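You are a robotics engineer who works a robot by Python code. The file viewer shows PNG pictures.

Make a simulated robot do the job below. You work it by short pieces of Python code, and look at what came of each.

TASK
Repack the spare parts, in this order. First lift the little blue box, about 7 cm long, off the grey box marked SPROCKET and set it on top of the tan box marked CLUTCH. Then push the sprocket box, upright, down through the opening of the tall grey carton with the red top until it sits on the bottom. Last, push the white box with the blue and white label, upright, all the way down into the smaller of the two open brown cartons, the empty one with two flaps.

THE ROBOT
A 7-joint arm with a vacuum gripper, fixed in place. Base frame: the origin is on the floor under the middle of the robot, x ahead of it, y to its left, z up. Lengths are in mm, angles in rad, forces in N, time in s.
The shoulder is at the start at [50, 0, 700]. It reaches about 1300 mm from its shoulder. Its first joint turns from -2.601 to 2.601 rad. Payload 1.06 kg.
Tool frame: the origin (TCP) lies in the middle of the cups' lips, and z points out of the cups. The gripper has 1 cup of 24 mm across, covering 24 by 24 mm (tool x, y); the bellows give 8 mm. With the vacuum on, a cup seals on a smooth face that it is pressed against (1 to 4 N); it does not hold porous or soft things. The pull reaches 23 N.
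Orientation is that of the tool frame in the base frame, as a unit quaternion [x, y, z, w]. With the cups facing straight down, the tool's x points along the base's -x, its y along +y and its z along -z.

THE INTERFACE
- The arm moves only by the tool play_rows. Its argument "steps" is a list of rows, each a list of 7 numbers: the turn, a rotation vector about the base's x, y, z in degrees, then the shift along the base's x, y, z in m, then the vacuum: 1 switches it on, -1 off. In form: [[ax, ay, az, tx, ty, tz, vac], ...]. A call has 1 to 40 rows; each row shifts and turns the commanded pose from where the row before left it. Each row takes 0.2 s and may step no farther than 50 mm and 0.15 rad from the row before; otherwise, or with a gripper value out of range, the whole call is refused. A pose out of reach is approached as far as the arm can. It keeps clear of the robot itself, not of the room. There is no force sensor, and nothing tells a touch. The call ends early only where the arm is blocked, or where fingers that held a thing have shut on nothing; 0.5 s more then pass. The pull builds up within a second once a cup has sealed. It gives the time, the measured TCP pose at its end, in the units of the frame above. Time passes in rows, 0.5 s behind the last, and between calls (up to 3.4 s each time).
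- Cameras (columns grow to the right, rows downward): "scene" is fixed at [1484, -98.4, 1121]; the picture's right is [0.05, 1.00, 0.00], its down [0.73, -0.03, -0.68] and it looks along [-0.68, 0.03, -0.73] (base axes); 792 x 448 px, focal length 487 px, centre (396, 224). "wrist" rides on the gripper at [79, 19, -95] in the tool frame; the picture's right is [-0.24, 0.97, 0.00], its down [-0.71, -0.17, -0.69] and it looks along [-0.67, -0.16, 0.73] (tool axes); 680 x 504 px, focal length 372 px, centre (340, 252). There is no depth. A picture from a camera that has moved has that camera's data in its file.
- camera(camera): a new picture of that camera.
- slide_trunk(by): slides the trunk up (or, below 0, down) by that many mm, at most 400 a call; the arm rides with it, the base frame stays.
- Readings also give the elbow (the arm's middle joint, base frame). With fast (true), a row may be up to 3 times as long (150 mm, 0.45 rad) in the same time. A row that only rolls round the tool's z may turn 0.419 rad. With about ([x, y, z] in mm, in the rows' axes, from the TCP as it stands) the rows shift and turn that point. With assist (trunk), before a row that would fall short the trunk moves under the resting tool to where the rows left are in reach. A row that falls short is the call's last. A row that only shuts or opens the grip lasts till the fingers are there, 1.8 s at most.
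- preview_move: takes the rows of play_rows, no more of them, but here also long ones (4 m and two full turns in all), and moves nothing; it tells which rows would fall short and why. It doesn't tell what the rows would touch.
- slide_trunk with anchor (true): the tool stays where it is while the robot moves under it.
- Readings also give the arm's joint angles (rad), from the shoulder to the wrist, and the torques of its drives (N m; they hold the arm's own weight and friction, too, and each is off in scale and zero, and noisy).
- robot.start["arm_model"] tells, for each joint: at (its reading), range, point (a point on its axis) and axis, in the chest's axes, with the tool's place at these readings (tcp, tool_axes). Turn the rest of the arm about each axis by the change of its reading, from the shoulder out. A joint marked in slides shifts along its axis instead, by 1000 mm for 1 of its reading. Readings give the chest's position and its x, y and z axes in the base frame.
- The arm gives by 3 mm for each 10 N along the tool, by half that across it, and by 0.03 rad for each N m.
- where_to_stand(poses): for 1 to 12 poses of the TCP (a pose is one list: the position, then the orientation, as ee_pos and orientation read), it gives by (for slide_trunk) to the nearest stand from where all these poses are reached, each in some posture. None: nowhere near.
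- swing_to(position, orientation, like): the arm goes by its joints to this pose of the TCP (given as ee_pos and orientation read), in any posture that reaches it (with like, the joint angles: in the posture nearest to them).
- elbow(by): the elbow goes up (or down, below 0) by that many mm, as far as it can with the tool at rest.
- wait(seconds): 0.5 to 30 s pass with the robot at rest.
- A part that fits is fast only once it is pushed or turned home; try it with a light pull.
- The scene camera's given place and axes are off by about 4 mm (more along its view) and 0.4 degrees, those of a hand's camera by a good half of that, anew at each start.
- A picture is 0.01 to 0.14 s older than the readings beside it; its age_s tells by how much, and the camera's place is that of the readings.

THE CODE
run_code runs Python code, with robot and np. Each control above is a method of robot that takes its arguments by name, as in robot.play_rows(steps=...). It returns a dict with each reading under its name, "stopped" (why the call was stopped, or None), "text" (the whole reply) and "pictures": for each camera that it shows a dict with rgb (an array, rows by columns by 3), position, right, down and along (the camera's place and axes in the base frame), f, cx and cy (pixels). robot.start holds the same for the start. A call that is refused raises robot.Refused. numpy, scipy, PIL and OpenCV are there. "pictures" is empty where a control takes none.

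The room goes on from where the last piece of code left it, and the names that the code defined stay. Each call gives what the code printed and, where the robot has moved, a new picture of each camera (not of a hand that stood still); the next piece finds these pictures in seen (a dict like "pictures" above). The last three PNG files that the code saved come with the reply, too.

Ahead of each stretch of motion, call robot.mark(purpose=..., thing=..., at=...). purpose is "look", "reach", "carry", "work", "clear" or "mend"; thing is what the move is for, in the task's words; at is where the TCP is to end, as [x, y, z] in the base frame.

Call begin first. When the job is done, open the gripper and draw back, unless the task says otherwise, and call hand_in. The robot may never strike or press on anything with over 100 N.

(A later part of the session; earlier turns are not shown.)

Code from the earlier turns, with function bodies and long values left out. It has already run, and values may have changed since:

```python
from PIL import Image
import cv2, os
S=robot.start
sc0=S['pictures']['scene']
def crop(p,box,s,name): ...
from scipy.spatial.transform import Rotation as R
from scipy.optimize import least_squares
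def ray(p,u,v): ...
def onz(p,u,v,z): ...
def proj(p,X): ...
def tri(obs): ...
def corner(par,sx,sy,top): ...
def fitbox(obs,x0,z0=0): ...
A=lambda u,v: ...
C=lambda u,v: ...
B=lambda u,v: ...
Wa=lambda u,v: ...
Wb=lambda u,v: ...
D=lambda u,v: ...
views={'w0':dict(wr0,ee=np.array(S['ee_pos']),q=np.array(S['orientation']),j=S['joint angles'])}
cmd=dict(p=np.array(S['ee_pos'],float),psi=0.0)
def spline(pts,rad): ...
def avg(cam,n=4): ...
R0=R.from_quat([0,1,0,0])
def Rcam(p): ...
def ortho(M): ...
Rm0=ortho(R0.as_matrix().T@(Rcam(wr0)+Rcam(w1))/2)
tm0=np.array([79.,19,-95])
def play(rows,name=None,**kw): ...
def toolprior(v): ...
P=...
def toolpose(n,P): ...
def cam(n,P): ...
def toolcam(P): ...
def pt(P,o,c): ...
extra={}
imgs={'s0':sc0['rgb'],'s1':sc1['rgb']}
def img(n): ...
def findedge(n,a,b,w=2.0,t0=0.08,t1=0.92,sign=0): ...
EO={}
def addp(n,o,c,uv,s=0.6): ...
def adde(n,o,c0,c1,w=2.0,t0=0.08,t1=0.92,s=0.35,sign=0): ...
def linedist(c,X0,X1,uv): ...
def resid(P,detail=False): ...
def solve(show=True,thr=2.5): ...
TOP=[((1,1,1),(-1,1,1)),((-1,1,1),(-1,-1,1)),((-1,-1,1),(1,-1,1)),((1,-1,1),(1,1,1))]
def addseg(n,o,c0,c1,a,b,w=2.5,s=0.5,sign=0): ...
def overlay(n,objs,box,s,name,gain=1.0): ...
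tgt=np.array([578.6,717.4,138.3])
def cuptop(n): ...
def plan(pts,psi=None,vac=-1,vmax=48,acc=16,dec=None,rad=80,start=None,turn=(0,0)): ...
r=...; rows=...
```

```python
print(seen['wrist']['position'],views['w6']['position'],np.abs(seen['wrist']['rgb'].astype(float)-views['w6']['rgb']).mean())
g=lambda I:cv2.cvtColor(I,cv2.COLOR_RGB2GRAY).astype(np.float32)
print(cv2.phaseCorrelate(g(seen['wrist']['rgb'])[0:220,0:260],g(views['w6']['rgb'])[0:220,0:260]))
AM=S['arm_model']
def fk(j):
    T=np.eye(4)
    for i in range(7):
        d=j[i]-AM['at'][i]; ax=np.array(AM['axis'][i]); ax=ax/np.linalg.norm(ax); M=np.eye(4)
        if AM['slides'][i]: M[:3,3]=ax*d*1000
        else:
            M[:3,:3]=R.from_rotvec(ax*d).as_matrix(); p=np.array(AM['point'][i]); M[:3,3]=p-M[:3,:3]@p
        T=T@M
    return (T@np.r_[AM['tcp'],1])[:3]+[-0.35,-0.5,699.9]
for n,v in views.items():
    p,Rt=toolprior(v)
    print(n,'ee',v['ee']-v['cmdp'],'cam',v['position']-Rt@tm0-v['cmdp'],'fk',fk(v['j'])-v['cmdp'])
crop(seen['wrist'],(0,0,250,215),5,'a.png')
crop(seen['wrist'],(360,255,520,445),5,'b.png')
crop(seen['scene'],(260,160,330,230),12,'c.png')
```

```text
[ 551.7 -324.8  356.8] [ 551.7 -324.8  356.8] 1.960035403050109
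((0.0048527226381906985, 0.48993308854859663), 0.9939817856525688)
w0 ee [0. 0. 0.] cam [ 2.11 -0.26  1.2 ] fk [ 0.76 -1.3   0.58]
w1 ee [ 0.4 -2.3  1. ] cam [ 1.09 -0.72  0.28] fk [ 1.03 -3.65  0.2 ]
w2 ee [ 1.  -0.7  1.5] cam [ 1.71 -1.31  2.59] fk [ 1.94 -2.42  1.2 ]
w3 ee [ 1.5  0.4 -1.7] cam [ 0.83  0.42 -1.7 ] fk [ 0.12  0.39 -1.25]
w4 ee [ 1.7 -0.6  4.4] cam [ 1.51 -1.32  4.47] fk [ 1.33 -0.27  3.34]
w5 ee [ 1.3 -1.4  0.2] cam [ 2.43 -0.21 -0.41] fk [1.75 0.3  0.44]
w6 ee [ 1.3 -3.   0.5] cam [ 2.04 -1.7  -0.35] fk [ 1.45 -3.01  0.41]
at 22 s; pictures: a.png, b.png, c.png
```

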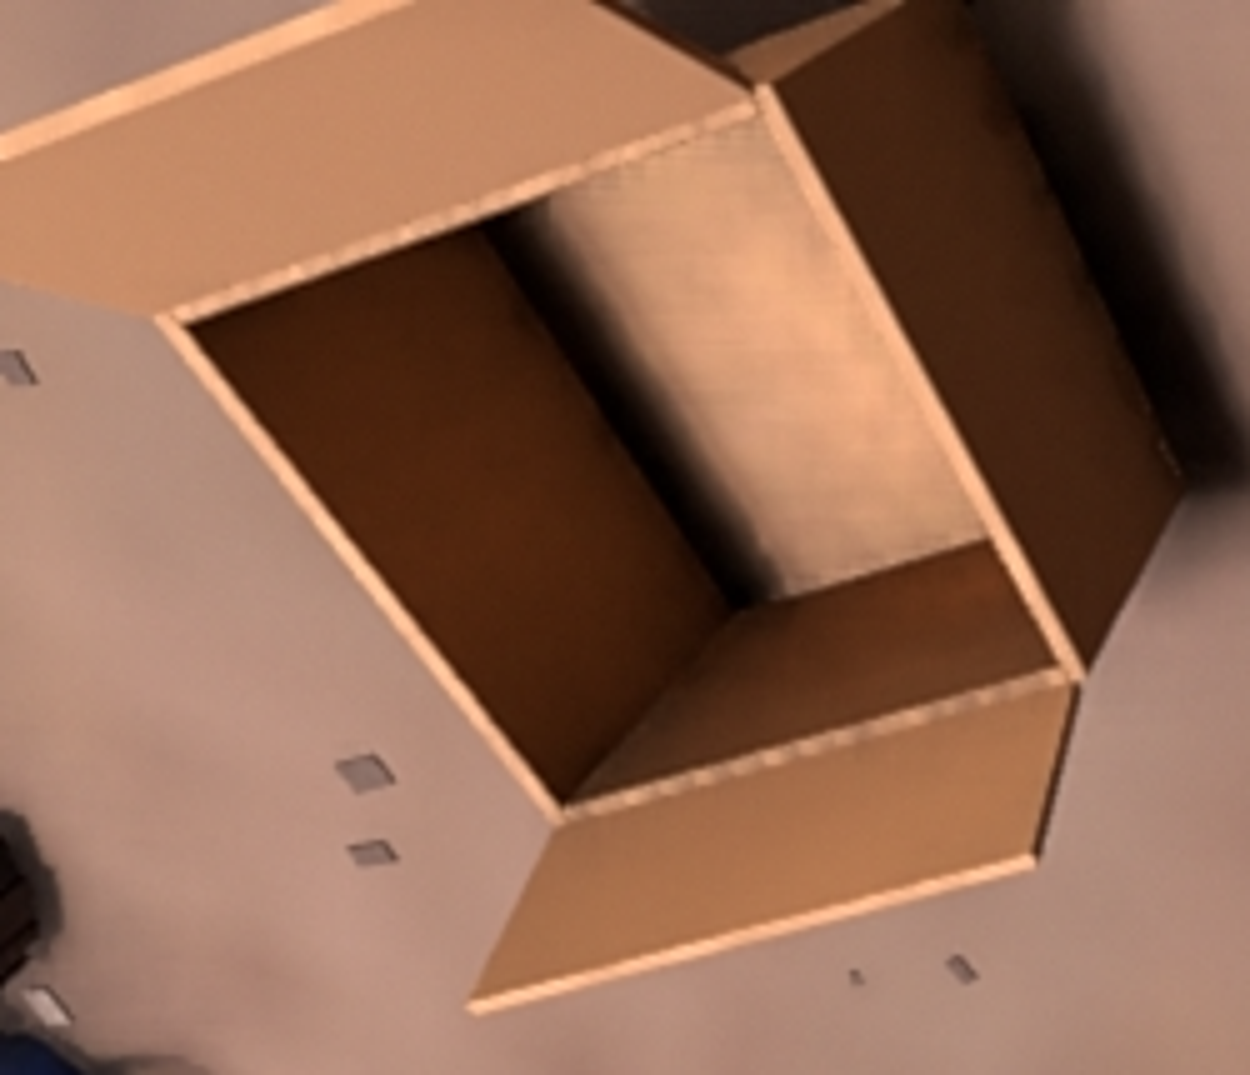

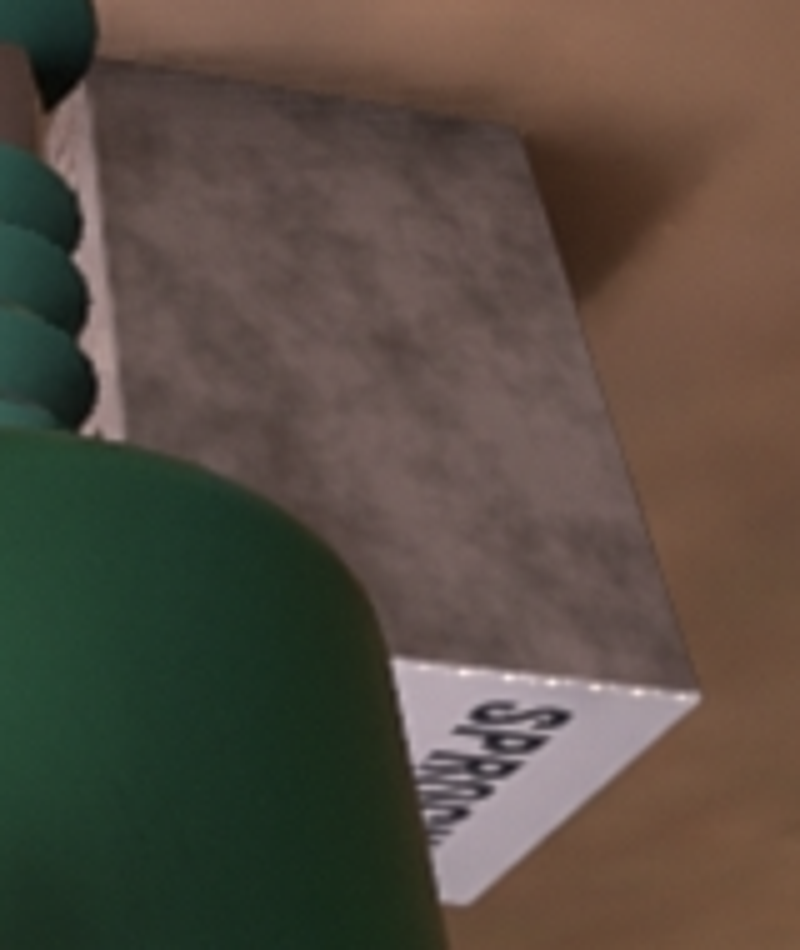

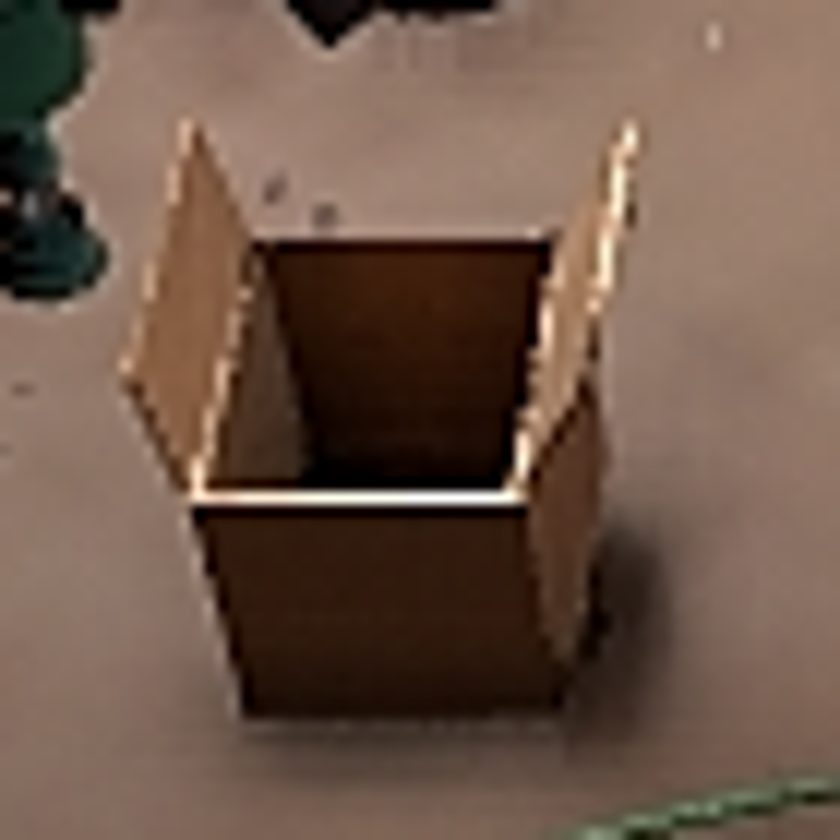

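```python
views['w6']['rgb']=seen['wrist']['rgb']; imgs['s6']=seen['scene']['rgb']
CMDOFF=np.array([1.3,-0.8,0.1])
def toolprior(v):
    Rc=(R.from_euler('z',v['psi'],degrees=True)*R0).as_matrix()
    wc=0 if v.get('contact') else 0.7
    Rt=ortho(R.from_quat(v['q']).as_matrix()+Rcam(v)@Rm0.T+0.4*wc*Rc)
    p=(v['ee']+(v['position']-Rt@tm0)+0.8*fk(v['j'])+wc*(v['cmdp']+CMDOFF))/(2.8+wc)
    return p,Rt
views['w2']['contact']=views['w4']['contact']=True
for v in views.values(): v.pop('prior',None)
P['sm']=np.array([375,-378,-0.04,98,85,80.]); P['smt']=np.array([2.8])
def _smi(P,c):
    x=P['sm'].copy(); t=P['smt'][0]; x[3:5]-=2*t; x[5]-=t
    return corner(list(x)+[t],*c)
extra['smi']=_smi
for c,uv in [((1,1,1),D(525,502)),((1,-1,1),D(190,502)),((1,-1,0),D(243,718)),((1,1,0),D(567,718)),((-1,-1,1),D(248,236))]: addp('s6','sm',c,uv,0.7)
for c,uv in [((-1,1,1),(188,327)),((-1,-1,1),(561,806)),((1,-1,1),(1059,665)),((-1,-1,0),(737,609))]: addp('w6','smi',c,np.array(uv)/5,0.7)
for c,uv in [((1,1,1),(770,84)),((1,-1,1),(1086,680)),((1,-1,0),(1186,490)),((-1,1,1),(154,316)),((-1,-1,1),(555,828))]: addp('w6','sm',c,np.array(uv)/5,0.8)
E6=lambda u,v:(360+u/5,255+v/5)
for c,uv in [((1,1,1),E6(702,696)),((1,-1,1),E6(466,906)),((1,1,0),E6(520,125)),((-1,1,0),E6(86,58))]: addp('w6','spr',c,uv,1)
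for n,pts in dict(w5=[((1,1,1),(439,242)),((-1,1,1),(533,18)),((1,-1,1),(215,219))],w4=[((1,1,1),(452,286)),((-1,1,1),(571,46)),((1,-1,1),(198,260))]).items():
    for c,uv in pts: addp(n,'clu',c,uv,1.5)
solve(False)
for e in TOP: adde('w6','smi',*e,w=1.2,s=0.4,t0=0.4 if e==TOP[0] else 0.08)
adde('w6','sm',*TOP[1],w=1.2,s=.4); adde('w6','sm',*TOP[3],w=1.2,s=.4)
adde('w6','sm',(1,-1,1),(1,-1,0),w=1.5,s=.5); adde('w6','smi',(-1,-1,0),(1,-1,0),w=1.5,t0=.12,t1=.5,s=.5)
adde('w6','spr',(1,1,1),(1,1,0),w=1.5); adde('w6','spr',*TOP[3],w=1.5)
for n in('w4','w5'):
    adde(n,'clu',*TOP[0],w=2.5); adde(n,'clu',*TOP[2],w=2.5)
solve()
overlay('w6',['sm','smi'],(0,0,250,215),5,'a.png'); overlay('s6',['sm'],(260,160,330,230),12,'b.png')
```

```text
scene [ 2.16 -0.9   2.1  -7.08 -1.52 -3.26] +- [2.14 1.96 2.06 1.02 1.99 1.05] 
mount [ 2.3  -2.07 -1.51 -0.1  -2.31  0.17] +- [0.56 0.23 0.77 1.19 1.39 1.89] 
spr [ 505.67 -767.42   -0.55  128.22  118.99  168.09] +- [0.6  0.47 0.   0.54 0.48 0.72] yaw -31.66+-0.14
blu [ 506.26 -767.33   -0.03   43.73   69.45   34.44] +- [0.63 0.45 0.   0.48 0.42 0.52] yaw -1.76+-0.22
clu [578.67 716.84  -0.37 114.83 130.21 107.46] +- [0.76 0.42 0.   0.75 0.72 1.06] yaw -21.36+-0.13
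red [942.32 -96.08   0.7  190.   199.32 240.17] +- [0.81 0.82 0.   1.04 0.87 0.96] yaw 40.07+-0.14
redo [137.83 148.86] +- [0.56 0.47] 
whi [ 784.47 -341.64    0.37   74.43   74.3   125.57] +- [0.86 0.73 0.01 0.75 0.72 1.15] yaw 21.47+-0.42
v_w0 [-0.05 -0.08 -0.04 -0.   -0.75 -0.09] +- [0.58 0.55 0.56 1.1  1.24 1.15] 
v_w1 [-0.01 -0.08 -0.21 -0.39 -0.18 -0.02] +- [0.43 0.42 0.48 1.17 1.17 1.1 ] 
v_w3 [-0.05 -0.21 -0.47 -0.16  0.03  0.3 ] +- [0.42 0.38 0.43 1.18 1.18 1.1 ] 
v_w2 [-0.13  0.01  0.45  0.77 -0.29  0.08] +- [0.43 0.42 0.43 1.22 1.19 1.09] 
sm [ 366.45 -375.32   -0.05   99.45   84.32   79.24] +- [0.99 0.76 0.   0.49 0.41 0.79] yaw -2.69+-0.17
smt [2.97] +- [0.16] 
v_w6 [ 0.25  0.2  -0.36  0.88  0.22  0.02] +- [0.57 0.55 0.56 1.23 1.15 1.12] 
v_w4 [-0.34  0.23  0.33  0.02  0.28  0.18] +- [0.45 0.38 0.4  1.18 1.16 1.06] 
v_w5 [ 0.29 -0.04  0.02  0.   -0.1  -0.44] +- [0.46 0.38 0.4  1.18 1.16 1.1 ] 
rms 0.6006564199809121 331
  big cup [-0.01 -2.8   0.51]
at 22 s; pictures: a.png, b.png
```

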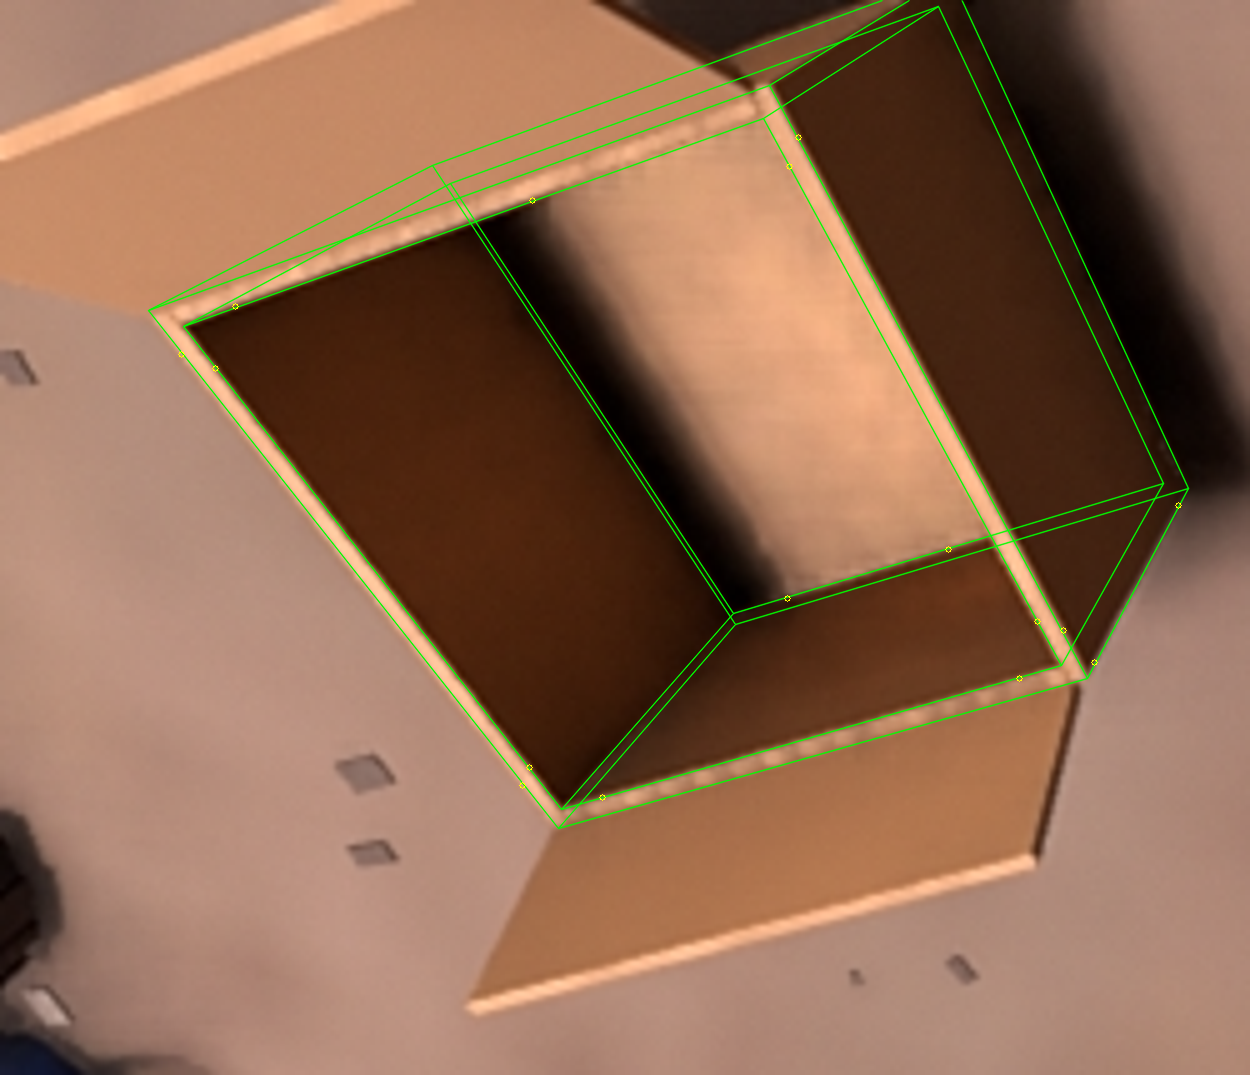

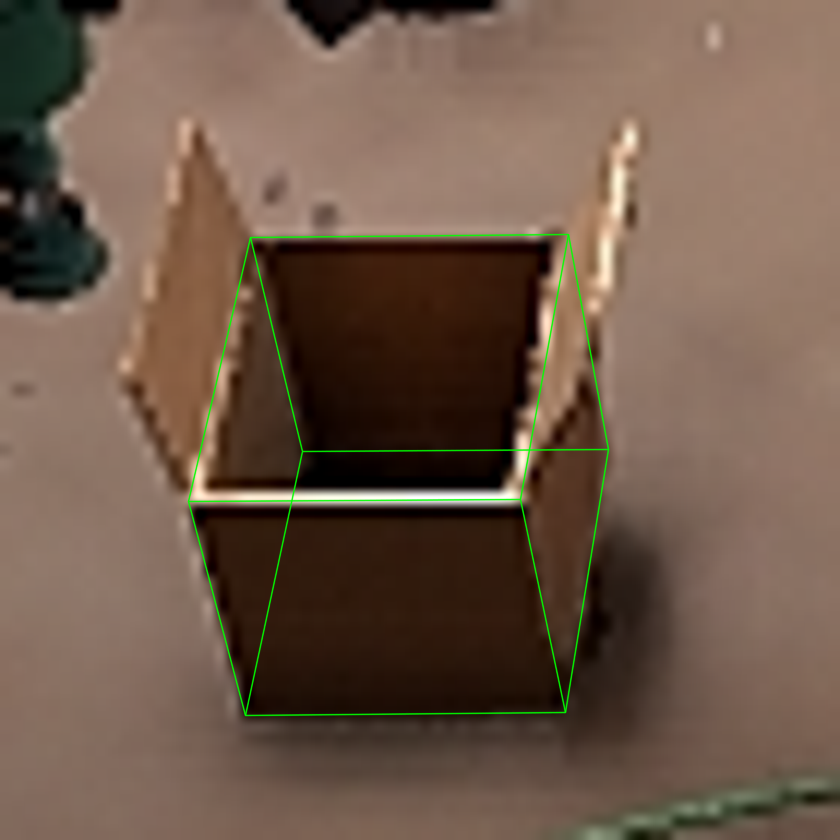

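```python
c=cam('s',P); p1=toolpose('w1',P)[0]
for nm,uv,dy in [('valve bottom front',(110.7,173.9),0),('cam low',(60+518/7,85+328/7),30)]:
    o,d=ray(c,*uv); print(nm,o+d*(p1[1]+dy-o[1])/d[1]-p1)
tgt=np.array([505.7,-767.4,164.0])-CMDOFF
rows=plan([[tgt[0],tgt[1],255],tgt],psi=-108,acc=22,dec=7,rad=60,turn=(0,40))
for rw in rows[-2:]: rw[6]=1
rows+=[[0,0,0,0,0,0,1]]*2
robot.mark(purpose='reach',thing='sprocket box',at=[505.7,-767.4,164])
r=play(rows,'w7'); views['w7']['contact']=True
print(cuptop('w7'))
```

```text
valve bottom front [39.07  0.   54.98]
cam low [-88.01  30.    86.49]
16 rows; t 25.3 stopped None cmd [ 504.4 -766.6  163.9] -108.0 meas [503.2, -767.7, 166.2] [-108.14    0.03    0.16] 
  j [1.037, 1.204, 0.239, 0.237, 0.0, -1.203, 0.848] tq [-2.28, 1.71, 1.07, 2.02, 0.31, 0.28, 0.02] chest [-0.5, -0.2, 700.0]
210.82539132498
at 25 s; pictures: scene, wrist
```

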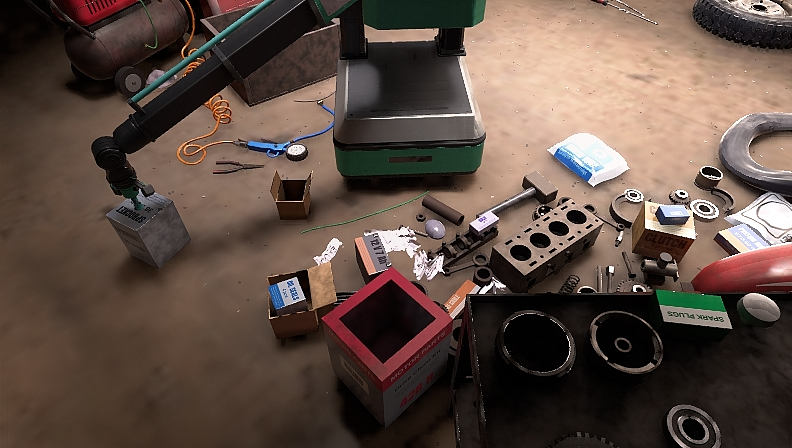

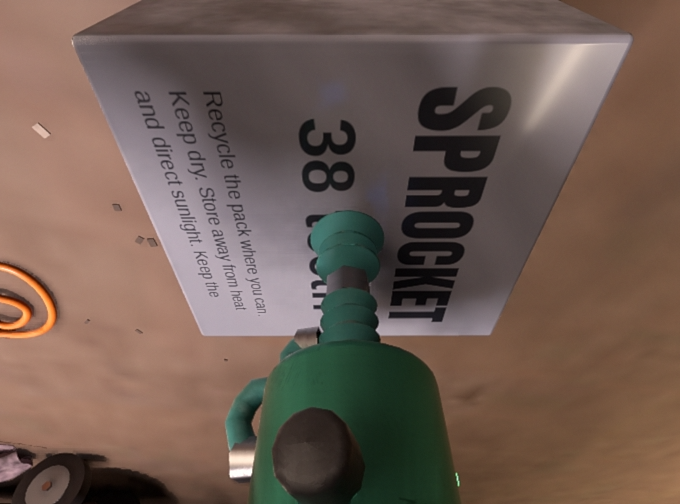

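```python
views['w7']['rgb']=seen['wrist']['rgb']
for c,uv in [((1,1,1),(634,37)),((-1,1,1),(71,38)),((-1,-1,1),(202,335)),((1,-1,1),(491,335))]: addp('w7','spr',c,uv,2)
solve(False)
adde('w7','spr',*TOP[1],w=3,s=.5); adde('w7','spr',*TOP[3],w=3,s=.5); adde('w7','spr',*TOP[2],w=3,t0=.02,t1=.98,s=.5)
solve()
def inhand(n,o):
    p,Rt=toolpose(n,P); c=np.r_[P[o][:2],P[o][5]]
    psi=(R.from_matrix(Rt)*R0.inv()).as_euler('ZYX',degrees=True)
    return Rt.T@(c-p), np.degrees(P[o][2])-psi[0], psi
off,rel,_=inhand('w7','spr'); print(off,rel)
psi_t=np.degrees(P['red'][2])-90-rel
Rt=(R.from_euler('z',psi_t,degrees=True)*R0).as_matrix()
tcp=np.r_[P['red'][:2],0]-Rt@off; print(psi_t,tcp)
tx,ty=(tcp-CMDOFF)[:2]
rows=plan([[cmd['p'][0],cmd['p'][1],290],[760,-375,455],[tx,ty,455],[tx,ty,432]],psi=psi_t,vac=1,acc=9,dec=9,rad=[90,100,17],turn=(60,40))
print(len(rows),robot.preview_move(steps=rows)['text'])
robot.mark(purpose='carry',thing='sprocket box',at=[float(tcp[0]),float(tcp[1]),432])
r=play(rows,'w8'); print(cuptop('w8'))
```

```text
scene [ 1.79 -1.18  2.27 -6.98 -1.56 -3.48] +- [2.1  1.95 2.03 1.01 1.99 1.01] 
mount [ 2.73 -1.91 -1.76  0.33 -3.29  0.75] +- [0.47 0.19 0.7  1.09 1.24 1.77] 
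spr [ 505.15 -767.36   -0.55  128.54  118.82  168.2 ] +- [0.42 0.4  0.   0.53 0.47 0.66] yaw -31.74+-0.12
blu [ 505.82 -767.27   -0.03   43.72   69.42   34.4 ] +- [0.47 0.4  0.   0.48 0.42 0.51] yaw -1.79+-0.22
clu [578.47 716.87  -0.37 114.95 130.28 107.67] +- [0.72 0.41 0.   0.74 0.71 1.04] yaw -21.39+-0.12
red [942.14 -96.15   0.7  189.91 199.25 240.59] +- [0.76 0.82 0.   1.04 0.87 0.93] yaw 40.06+-0.14
redo [137.85 148.88] +- [0.55 0.47] 
whi [ 784.25 -341.62    0.37   74.43   74.3   125.94] +- [0.76 0.73 0.01 0.75 0.72 1.13] yaw 21.45+-0.42
v_w0 [-0.05 -0.04 -0.09  0.08 -0.53 -0.06] +- [0.57 0.55 0.57 1.1  1.18 1.14] 
v_w1 [-0.16 -0.06 -0.54 -0.49 -0.15 -0.03] +- [0.42 0.38 0.5  1.18 1.17 1.08] 
v_w3 [-0.05 -0.19 -0.47 -0.13  0.06  0.33] +- [0.42 0.38 0.43 1.18 1.18 1.1 ] 
v_w2 [-0.21  0.01  0.13  0.63 -0.34 -0.  ] +- [0.42 0.37 0.4  1.18 1.19 1.04] 
sm [ 366.13 -375.01   -0.05   99.56   84.4    79.2 ] +- [0.93 0.69 0.   0.47 0.4  0.79] yaw -2.74+-0.16
smt [2.97] +- [0.16] 
v_w6 [ 0.09  0.19 -0.56  1.37  0.29 -0.15] +- [0.52 0.54 0.61 1.38 1.15 1.12] 
v_w4 [-0.3   0.23  0.31  0.06  0.4   0.17] +- [0.44 0.38 0.4  1.18 1.18 1.06] 
v_w5 [ 0.3  -0.02  0.01  0.03 -0.04 -0.46] +- [0.47 0.38 0.4  1.18 1.16 1.11] 
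v_w7 [ 0.38 -0.09  1.   -0.69  0.3   0.17] +- [0.51 0.42 0.44 1.22 1.15 1.07] 
rms 0.6100014963243362 351
  big cup [ 0.05 -3.06  0.78]
[ 1.4   0.7  -1.87] 76.32632199955216
-126.27092672184303 [940.75 -96.86  -1.87]
25 every row is in reach
25 rows; t 31.2 stopped None cmd [939.45 -96.06 432.  ] -126.27 meas [940.2, -97.4, 432.0] [-126.15    0.05   -0.1 ] 
  j [0.108, 1.487, 0.209, 0.209, 0.0, -1.489, 2.094] tq [-0.84, 14.88, -0.07, -1.84, 0.1, -0.07, 0.02] chest [0.1, -0.5, 699.8]
204.10556581711126
at 31 s; pictures: scene, wrist
```

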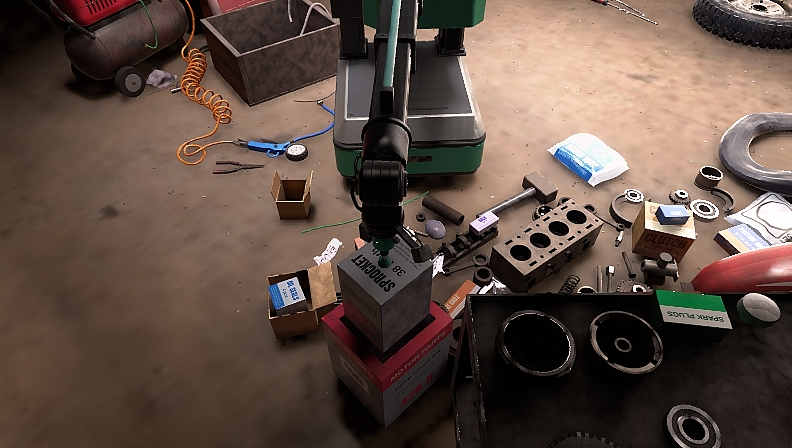

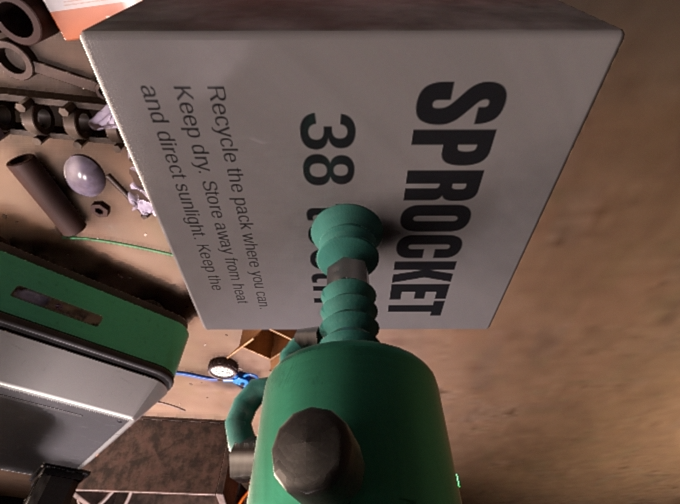

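```python
imgs['s8']=seen['scene']['rgb']; old=views['w8']['rgb']; views['w8']['rgb']=seen['wrist']['rgb']
print('still?',cv2.phaseCorrelate(g(old)[40:330,200:520],g(seen['wrist']['rgb'])[40:330,200:520]))
def heldpt(x,dims,c):
    M=R.from_euler('ZYX',x[3:6],degrees=True).as_matrix()
    return x[:3]+M@np.array([c[0]*dims[0]/2,c[1]*dims[1]/2,(c[2]-1)*dims[2]])
H={}
p8,R8=toolpose('w8',P)
H['x']=np.r_[p8+R8@np.array([1.4,0.7,1.5]),-49.9,0,0]; H['d']=P['spr'][3:6]
extra['held']=lambda P,c:heldpt(H['x'],H['d'],c)
def fitheld(edges,w=2.5):
    ob=[]
    for n,a,b,*o in edges:
        q=proj(cam(n,P),[pt(P,'held',a),pt(P,'held',b)]); e=findedge(n,q[0],q[1],w if n[0]=='w' else 1.5,*(o or(0.05,0.95)))
        if e: ob.append((cam(n,P),a,b,e[0]))
    x0=H['x'].copy()
    f=lambda x:np.concatenate([linedist(c,heldpt(x,H['d'],a),heldpt(x,H['d'],b),uv) for c,a,b,uv in ob]+[(x-x0)/20])
    r=least_squares(f,x0,loss='soft_l1',f_scale=0.7); H['x']=r.x; print('held',r.x,'res',r.fun[:-6],'bottom',pt(P,'held',(0,0,0)))
fitheld([('w8',*TOP[1]),('w8',*TOP[2]),('w8',*TOP[3]),('s8',(1,-1,1),(1,-1,0)),('s8',(-1,1,1),(-1,1,0),.3,.95),('s8',(1,1,1),(1,1,0)),('s8',(1,1,0),(-1,1,0)),('s8',*TOP[3])])
print(P['red'][:2],np.degrees(P['red'][2])-90)
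overlay('s8',['held','redo'],(310,215,465,395),6,'a.png',1.6); overlay('w8',['held'],(0,0,680,400),2,'b.png'); crop(seen['scene'],(340,180,460,300),8,'c.png')
```

```text
still? ((0.006303144978573982, -0.00228818811194742), 0.9764853426615397)
held [942.15 -96.47 430.6  -49.78   0.29  -0.13] res [-0.05  0.19  0.07  0.26 -0.09 -0.06  0.18  0.41  0.38  0.15 -0.56 -0.19
  0.92  0.85  0.65  0.7 ] bottom [941.31 -96.07 262.4 ]
[942.14 -96.15] -49.94460472229086
at 31 s; pictures: a.png, b.png, c.png
```

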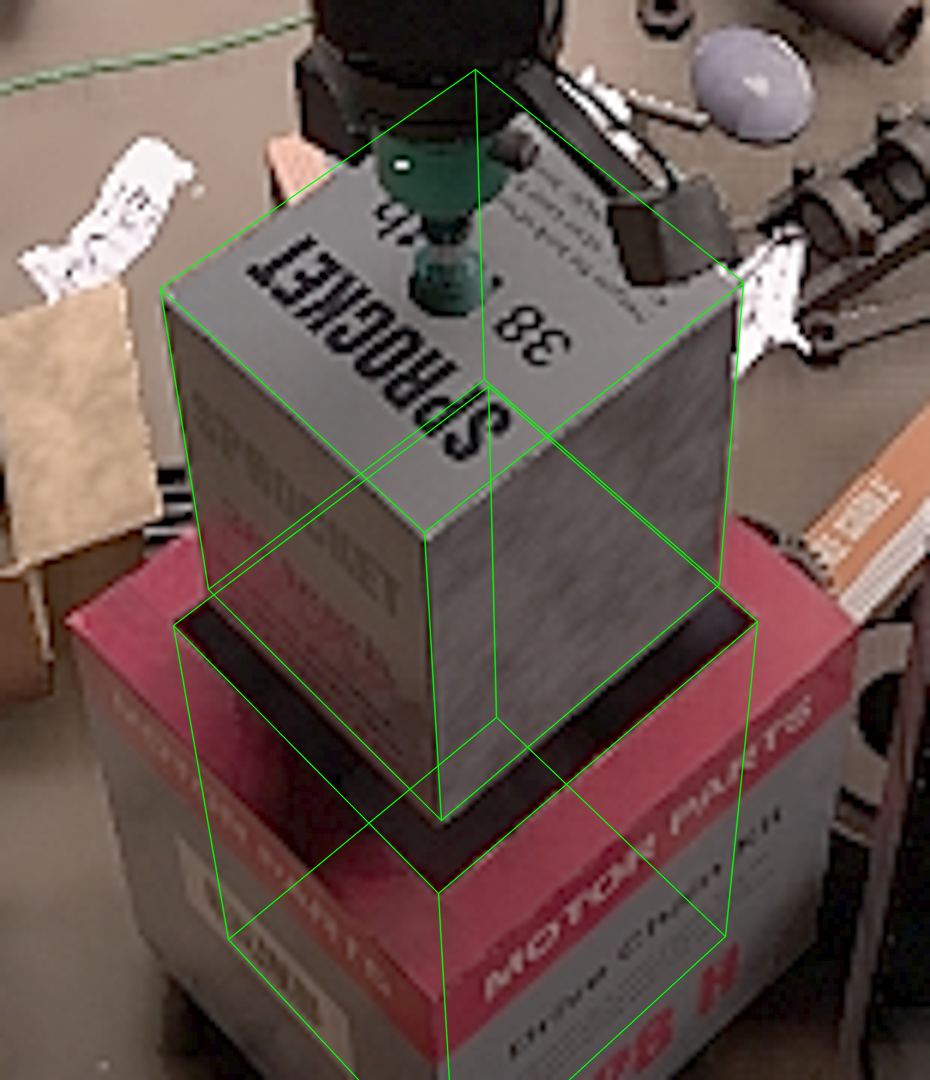

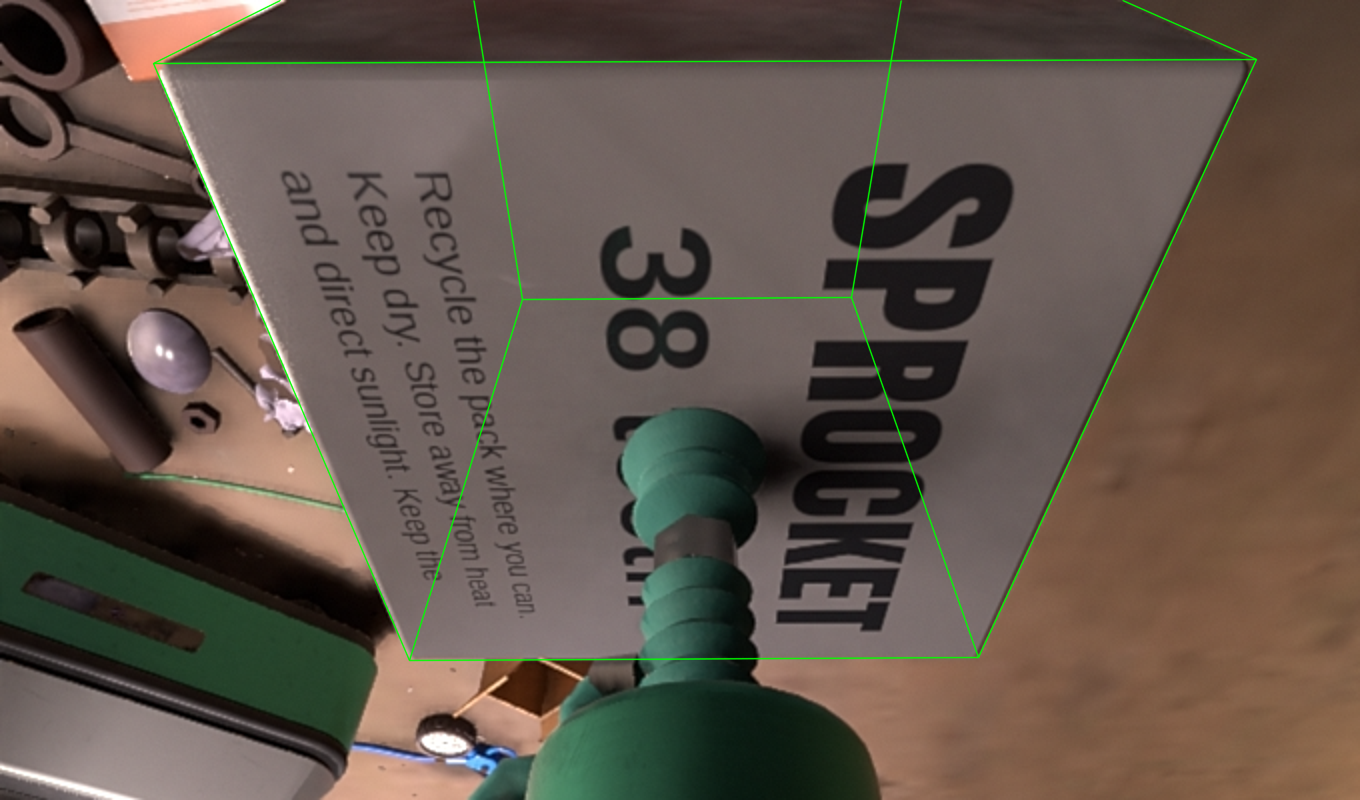

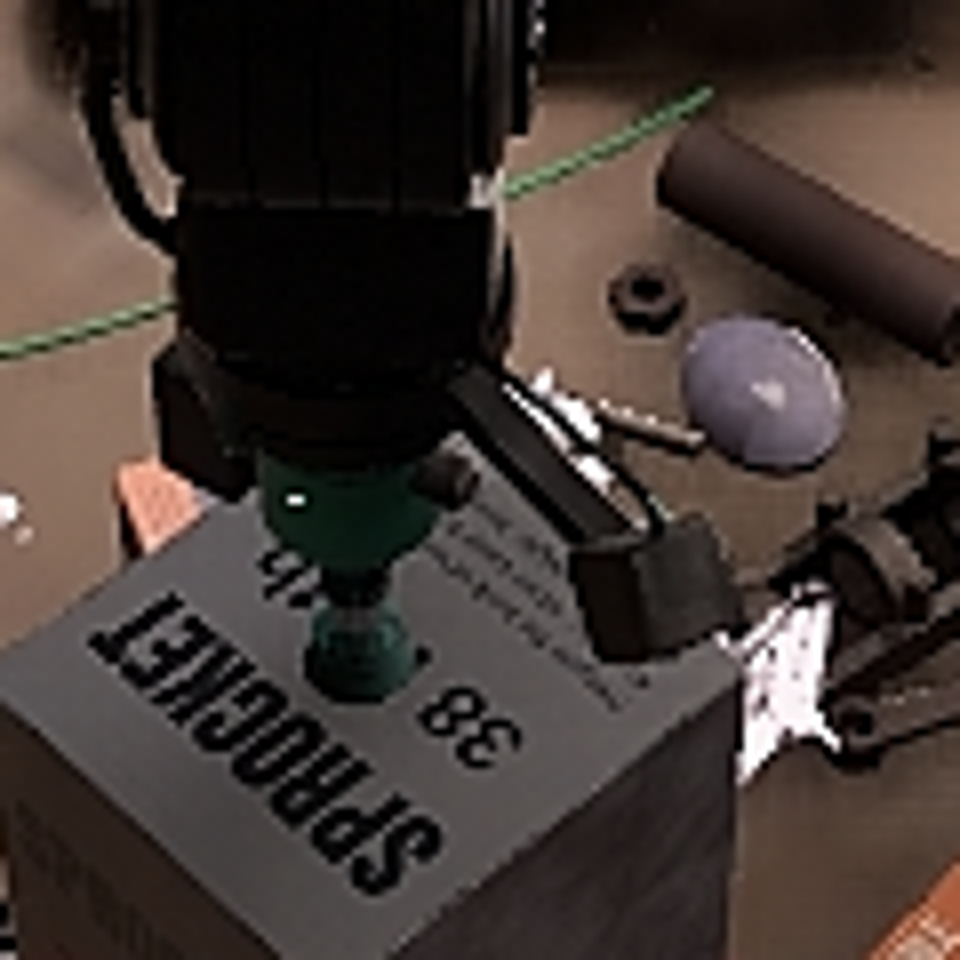

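```python
tgt=np.array([cmd['p'][0]+0.3,cmd['p'][1],168.0])
rows=plan([tgt],vac=1,vmax=28,acc=8,dec=4)
robot.mark(purpose='work',thing='sprocket box',at=[941,-96.9,168])
r=play(rows,'w9'); views['w9']['contact']=True; print(cuptop('w9'),toolprior(views['w9'])[0])
```

```text
15 rows; t 34.5 stopped None cmd [939.75 -96.06 168.  ] -126.27 meas [939.2, -96.3, 173.9] [-126.15    0.      0.  ] 
  j [0.108, 1.211, 0.237, 0.237, 0.0, -1.211, 2.094] tq [-0.93, 5.93, 1.73, 2.93, 0.09, 0.67, 0.03] chest [-0.5, -0.5, 700.1]
223.79546005891527 [939.1  -96.74 172.61]
at 34 s; pictures: scene, wrist
```

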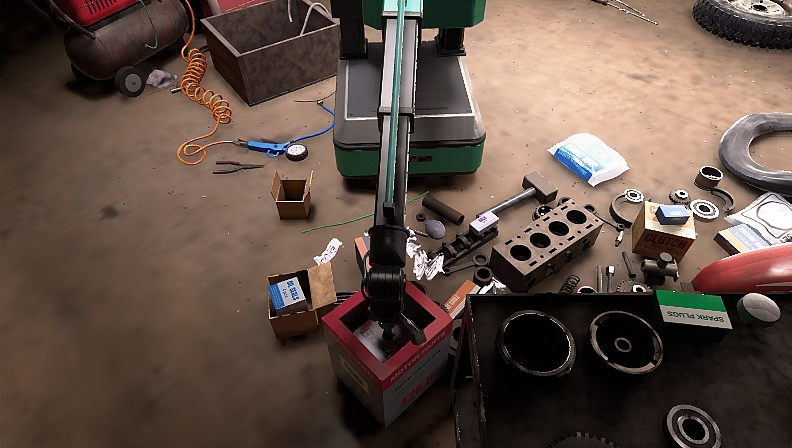

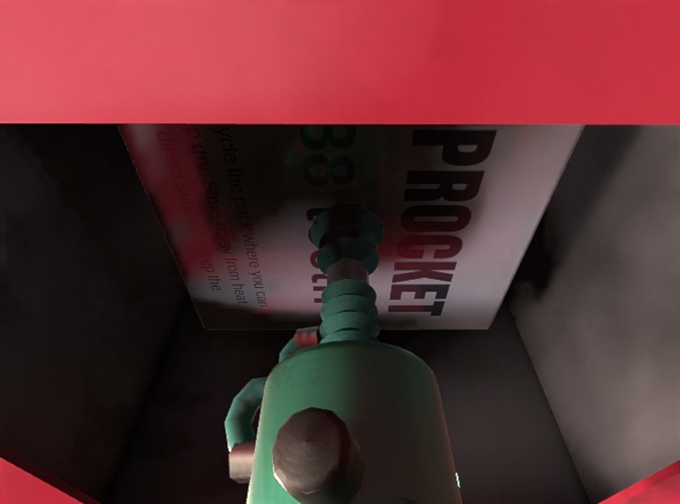

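```python
imgs['s9']=avg('scene',3)['rgb']; views['w9']['rgb']=seen['wrist']['rgb']
p9,R9=toolpose('w9',P); H['x'][:3]+=p9-p8
fitheld([('w9',*TOP[1],.3,.75),('w9',*TOP[2],.65,.97),('w9',*TOP[3],.05,.7)])
overlay('s9',['held','redo'],(310,255,465,435),6,'a.png',2.0); overlay('w9',['held'],(0,0,680,504),2,'b.png',1.8); overlay('s9',[],(350,290,450,380),10,'c.png',1.8)
```

```text
noise 0.7543410840449676 [array([1484. ,  -98.4, 1121. ]), array([1484. ,  -98.4, 1121. ]), array([1484. ,  -98.4, 1121. ])]
held [940.8  -96.29 171.41 -49.83   0.47  -0.12] res [ 0. -0.  0. -0. -0.  0.] bottom [939.63 -95.47   3.22]
at 34 s; pictures: a.png, b.png, c.png
```

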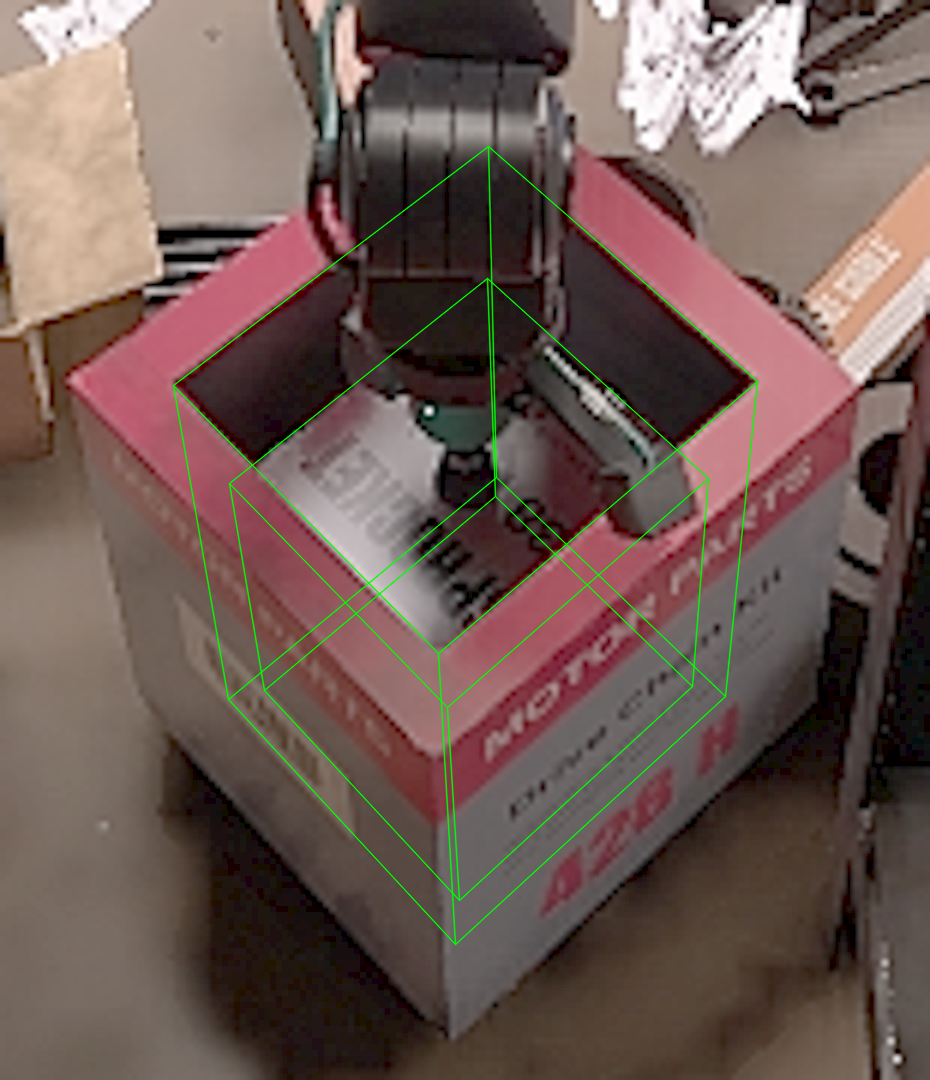

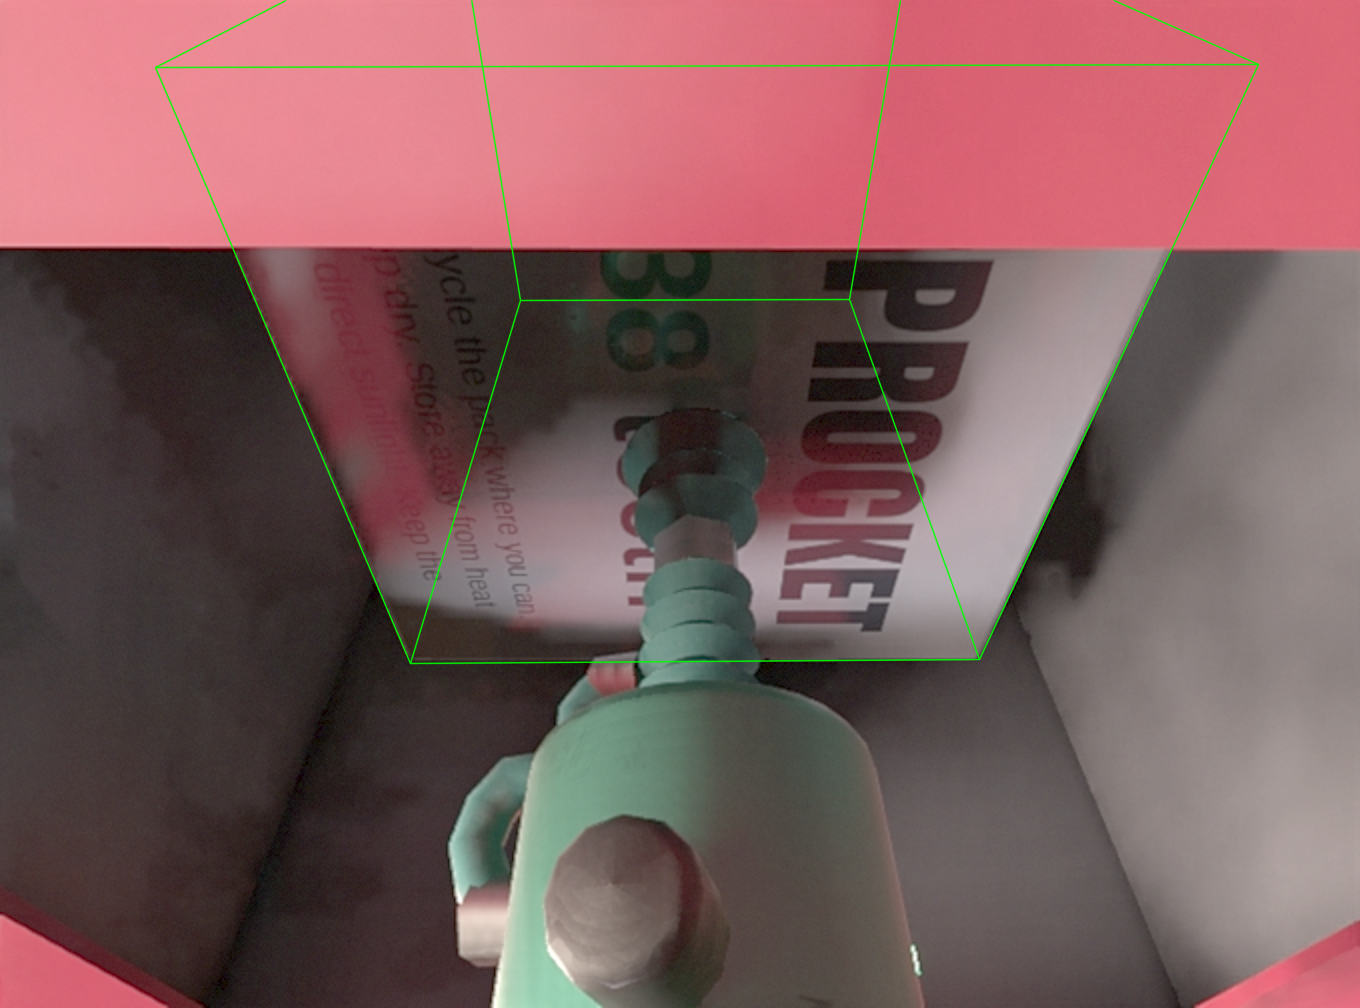

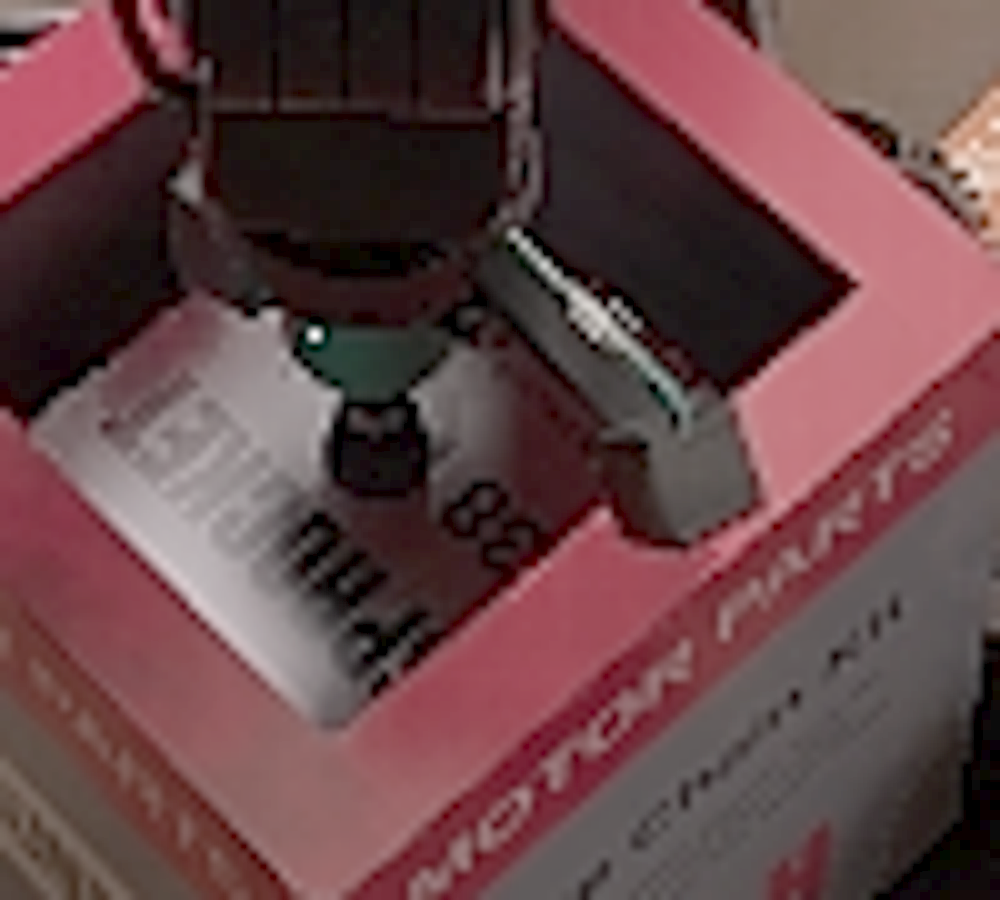

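```python
x0,y0=cmd['p'][:2]
tgt=np.array([784.3,-341.6,180])-CMDOFF
robot.mark(purpose='clear',thing='sprocket box',at=[941,-97,262])
r=play([[0,0,0,0,0,0,-1]]*3+plan([[x0,y0,262]],acc=10,dec=25),'w10')
w=views['w10']; cs=robot.camera(camera='scene')['pictures']['scene']; imgs['s10']=cs['rgb']
```

```text
8 rows; t 37.3 stopped None cmd [939.75 -96.06 262.  ] -126.27 meas [939.8, -97.8, 260.6] [-126.15    0.      0.  ] 
  j [0.108, 1.302, 0.223, 0.223, 0.0, -1.302, 2.094] tq [-0.93, 27.3, -7.09, -7.53, 0.12, -0.06, 0.02] chest [-0.3, -0.5, 699.9]
at 37 s; pictures: scene, wrist
```

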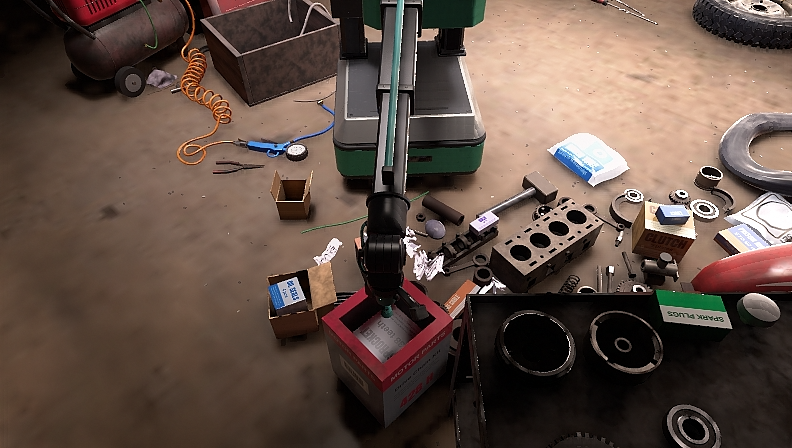

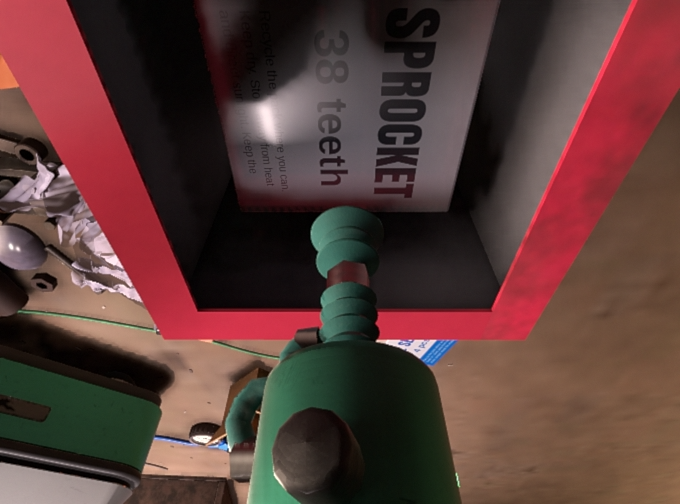

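```python
views['w10']['rgb']=seen['wrist']['rgb']
rows=plan([[x0-12,y0-19,290],[tgt[0],tgt[1],280],tgt],psi=-144.9,acc=16,dec=10,rad=[25,70],turn=(15,20))
robot.mark(purpose='reach',thing='white box with the blue and white label',at=[784.3,-341.6,123])
r=play(rows,'w11')
```

```text
12 rows; t 40.2 stopped None cmd [ 783.  -340.8  179.9] -144.9 meas [784.5, -341.7, 177.6] [-145.2    -0.07    0.22] 
  j [0.436, 1.185, 0.197, 0.197, -0.003, -1.183, 2.096] tq [-0.52, 24.81, -10.91, -10.38, 0.09, -0.04, -0.02] chest [-0.3, -0.5, 699.9]
at 40 s; pictures: scene, wrist
```

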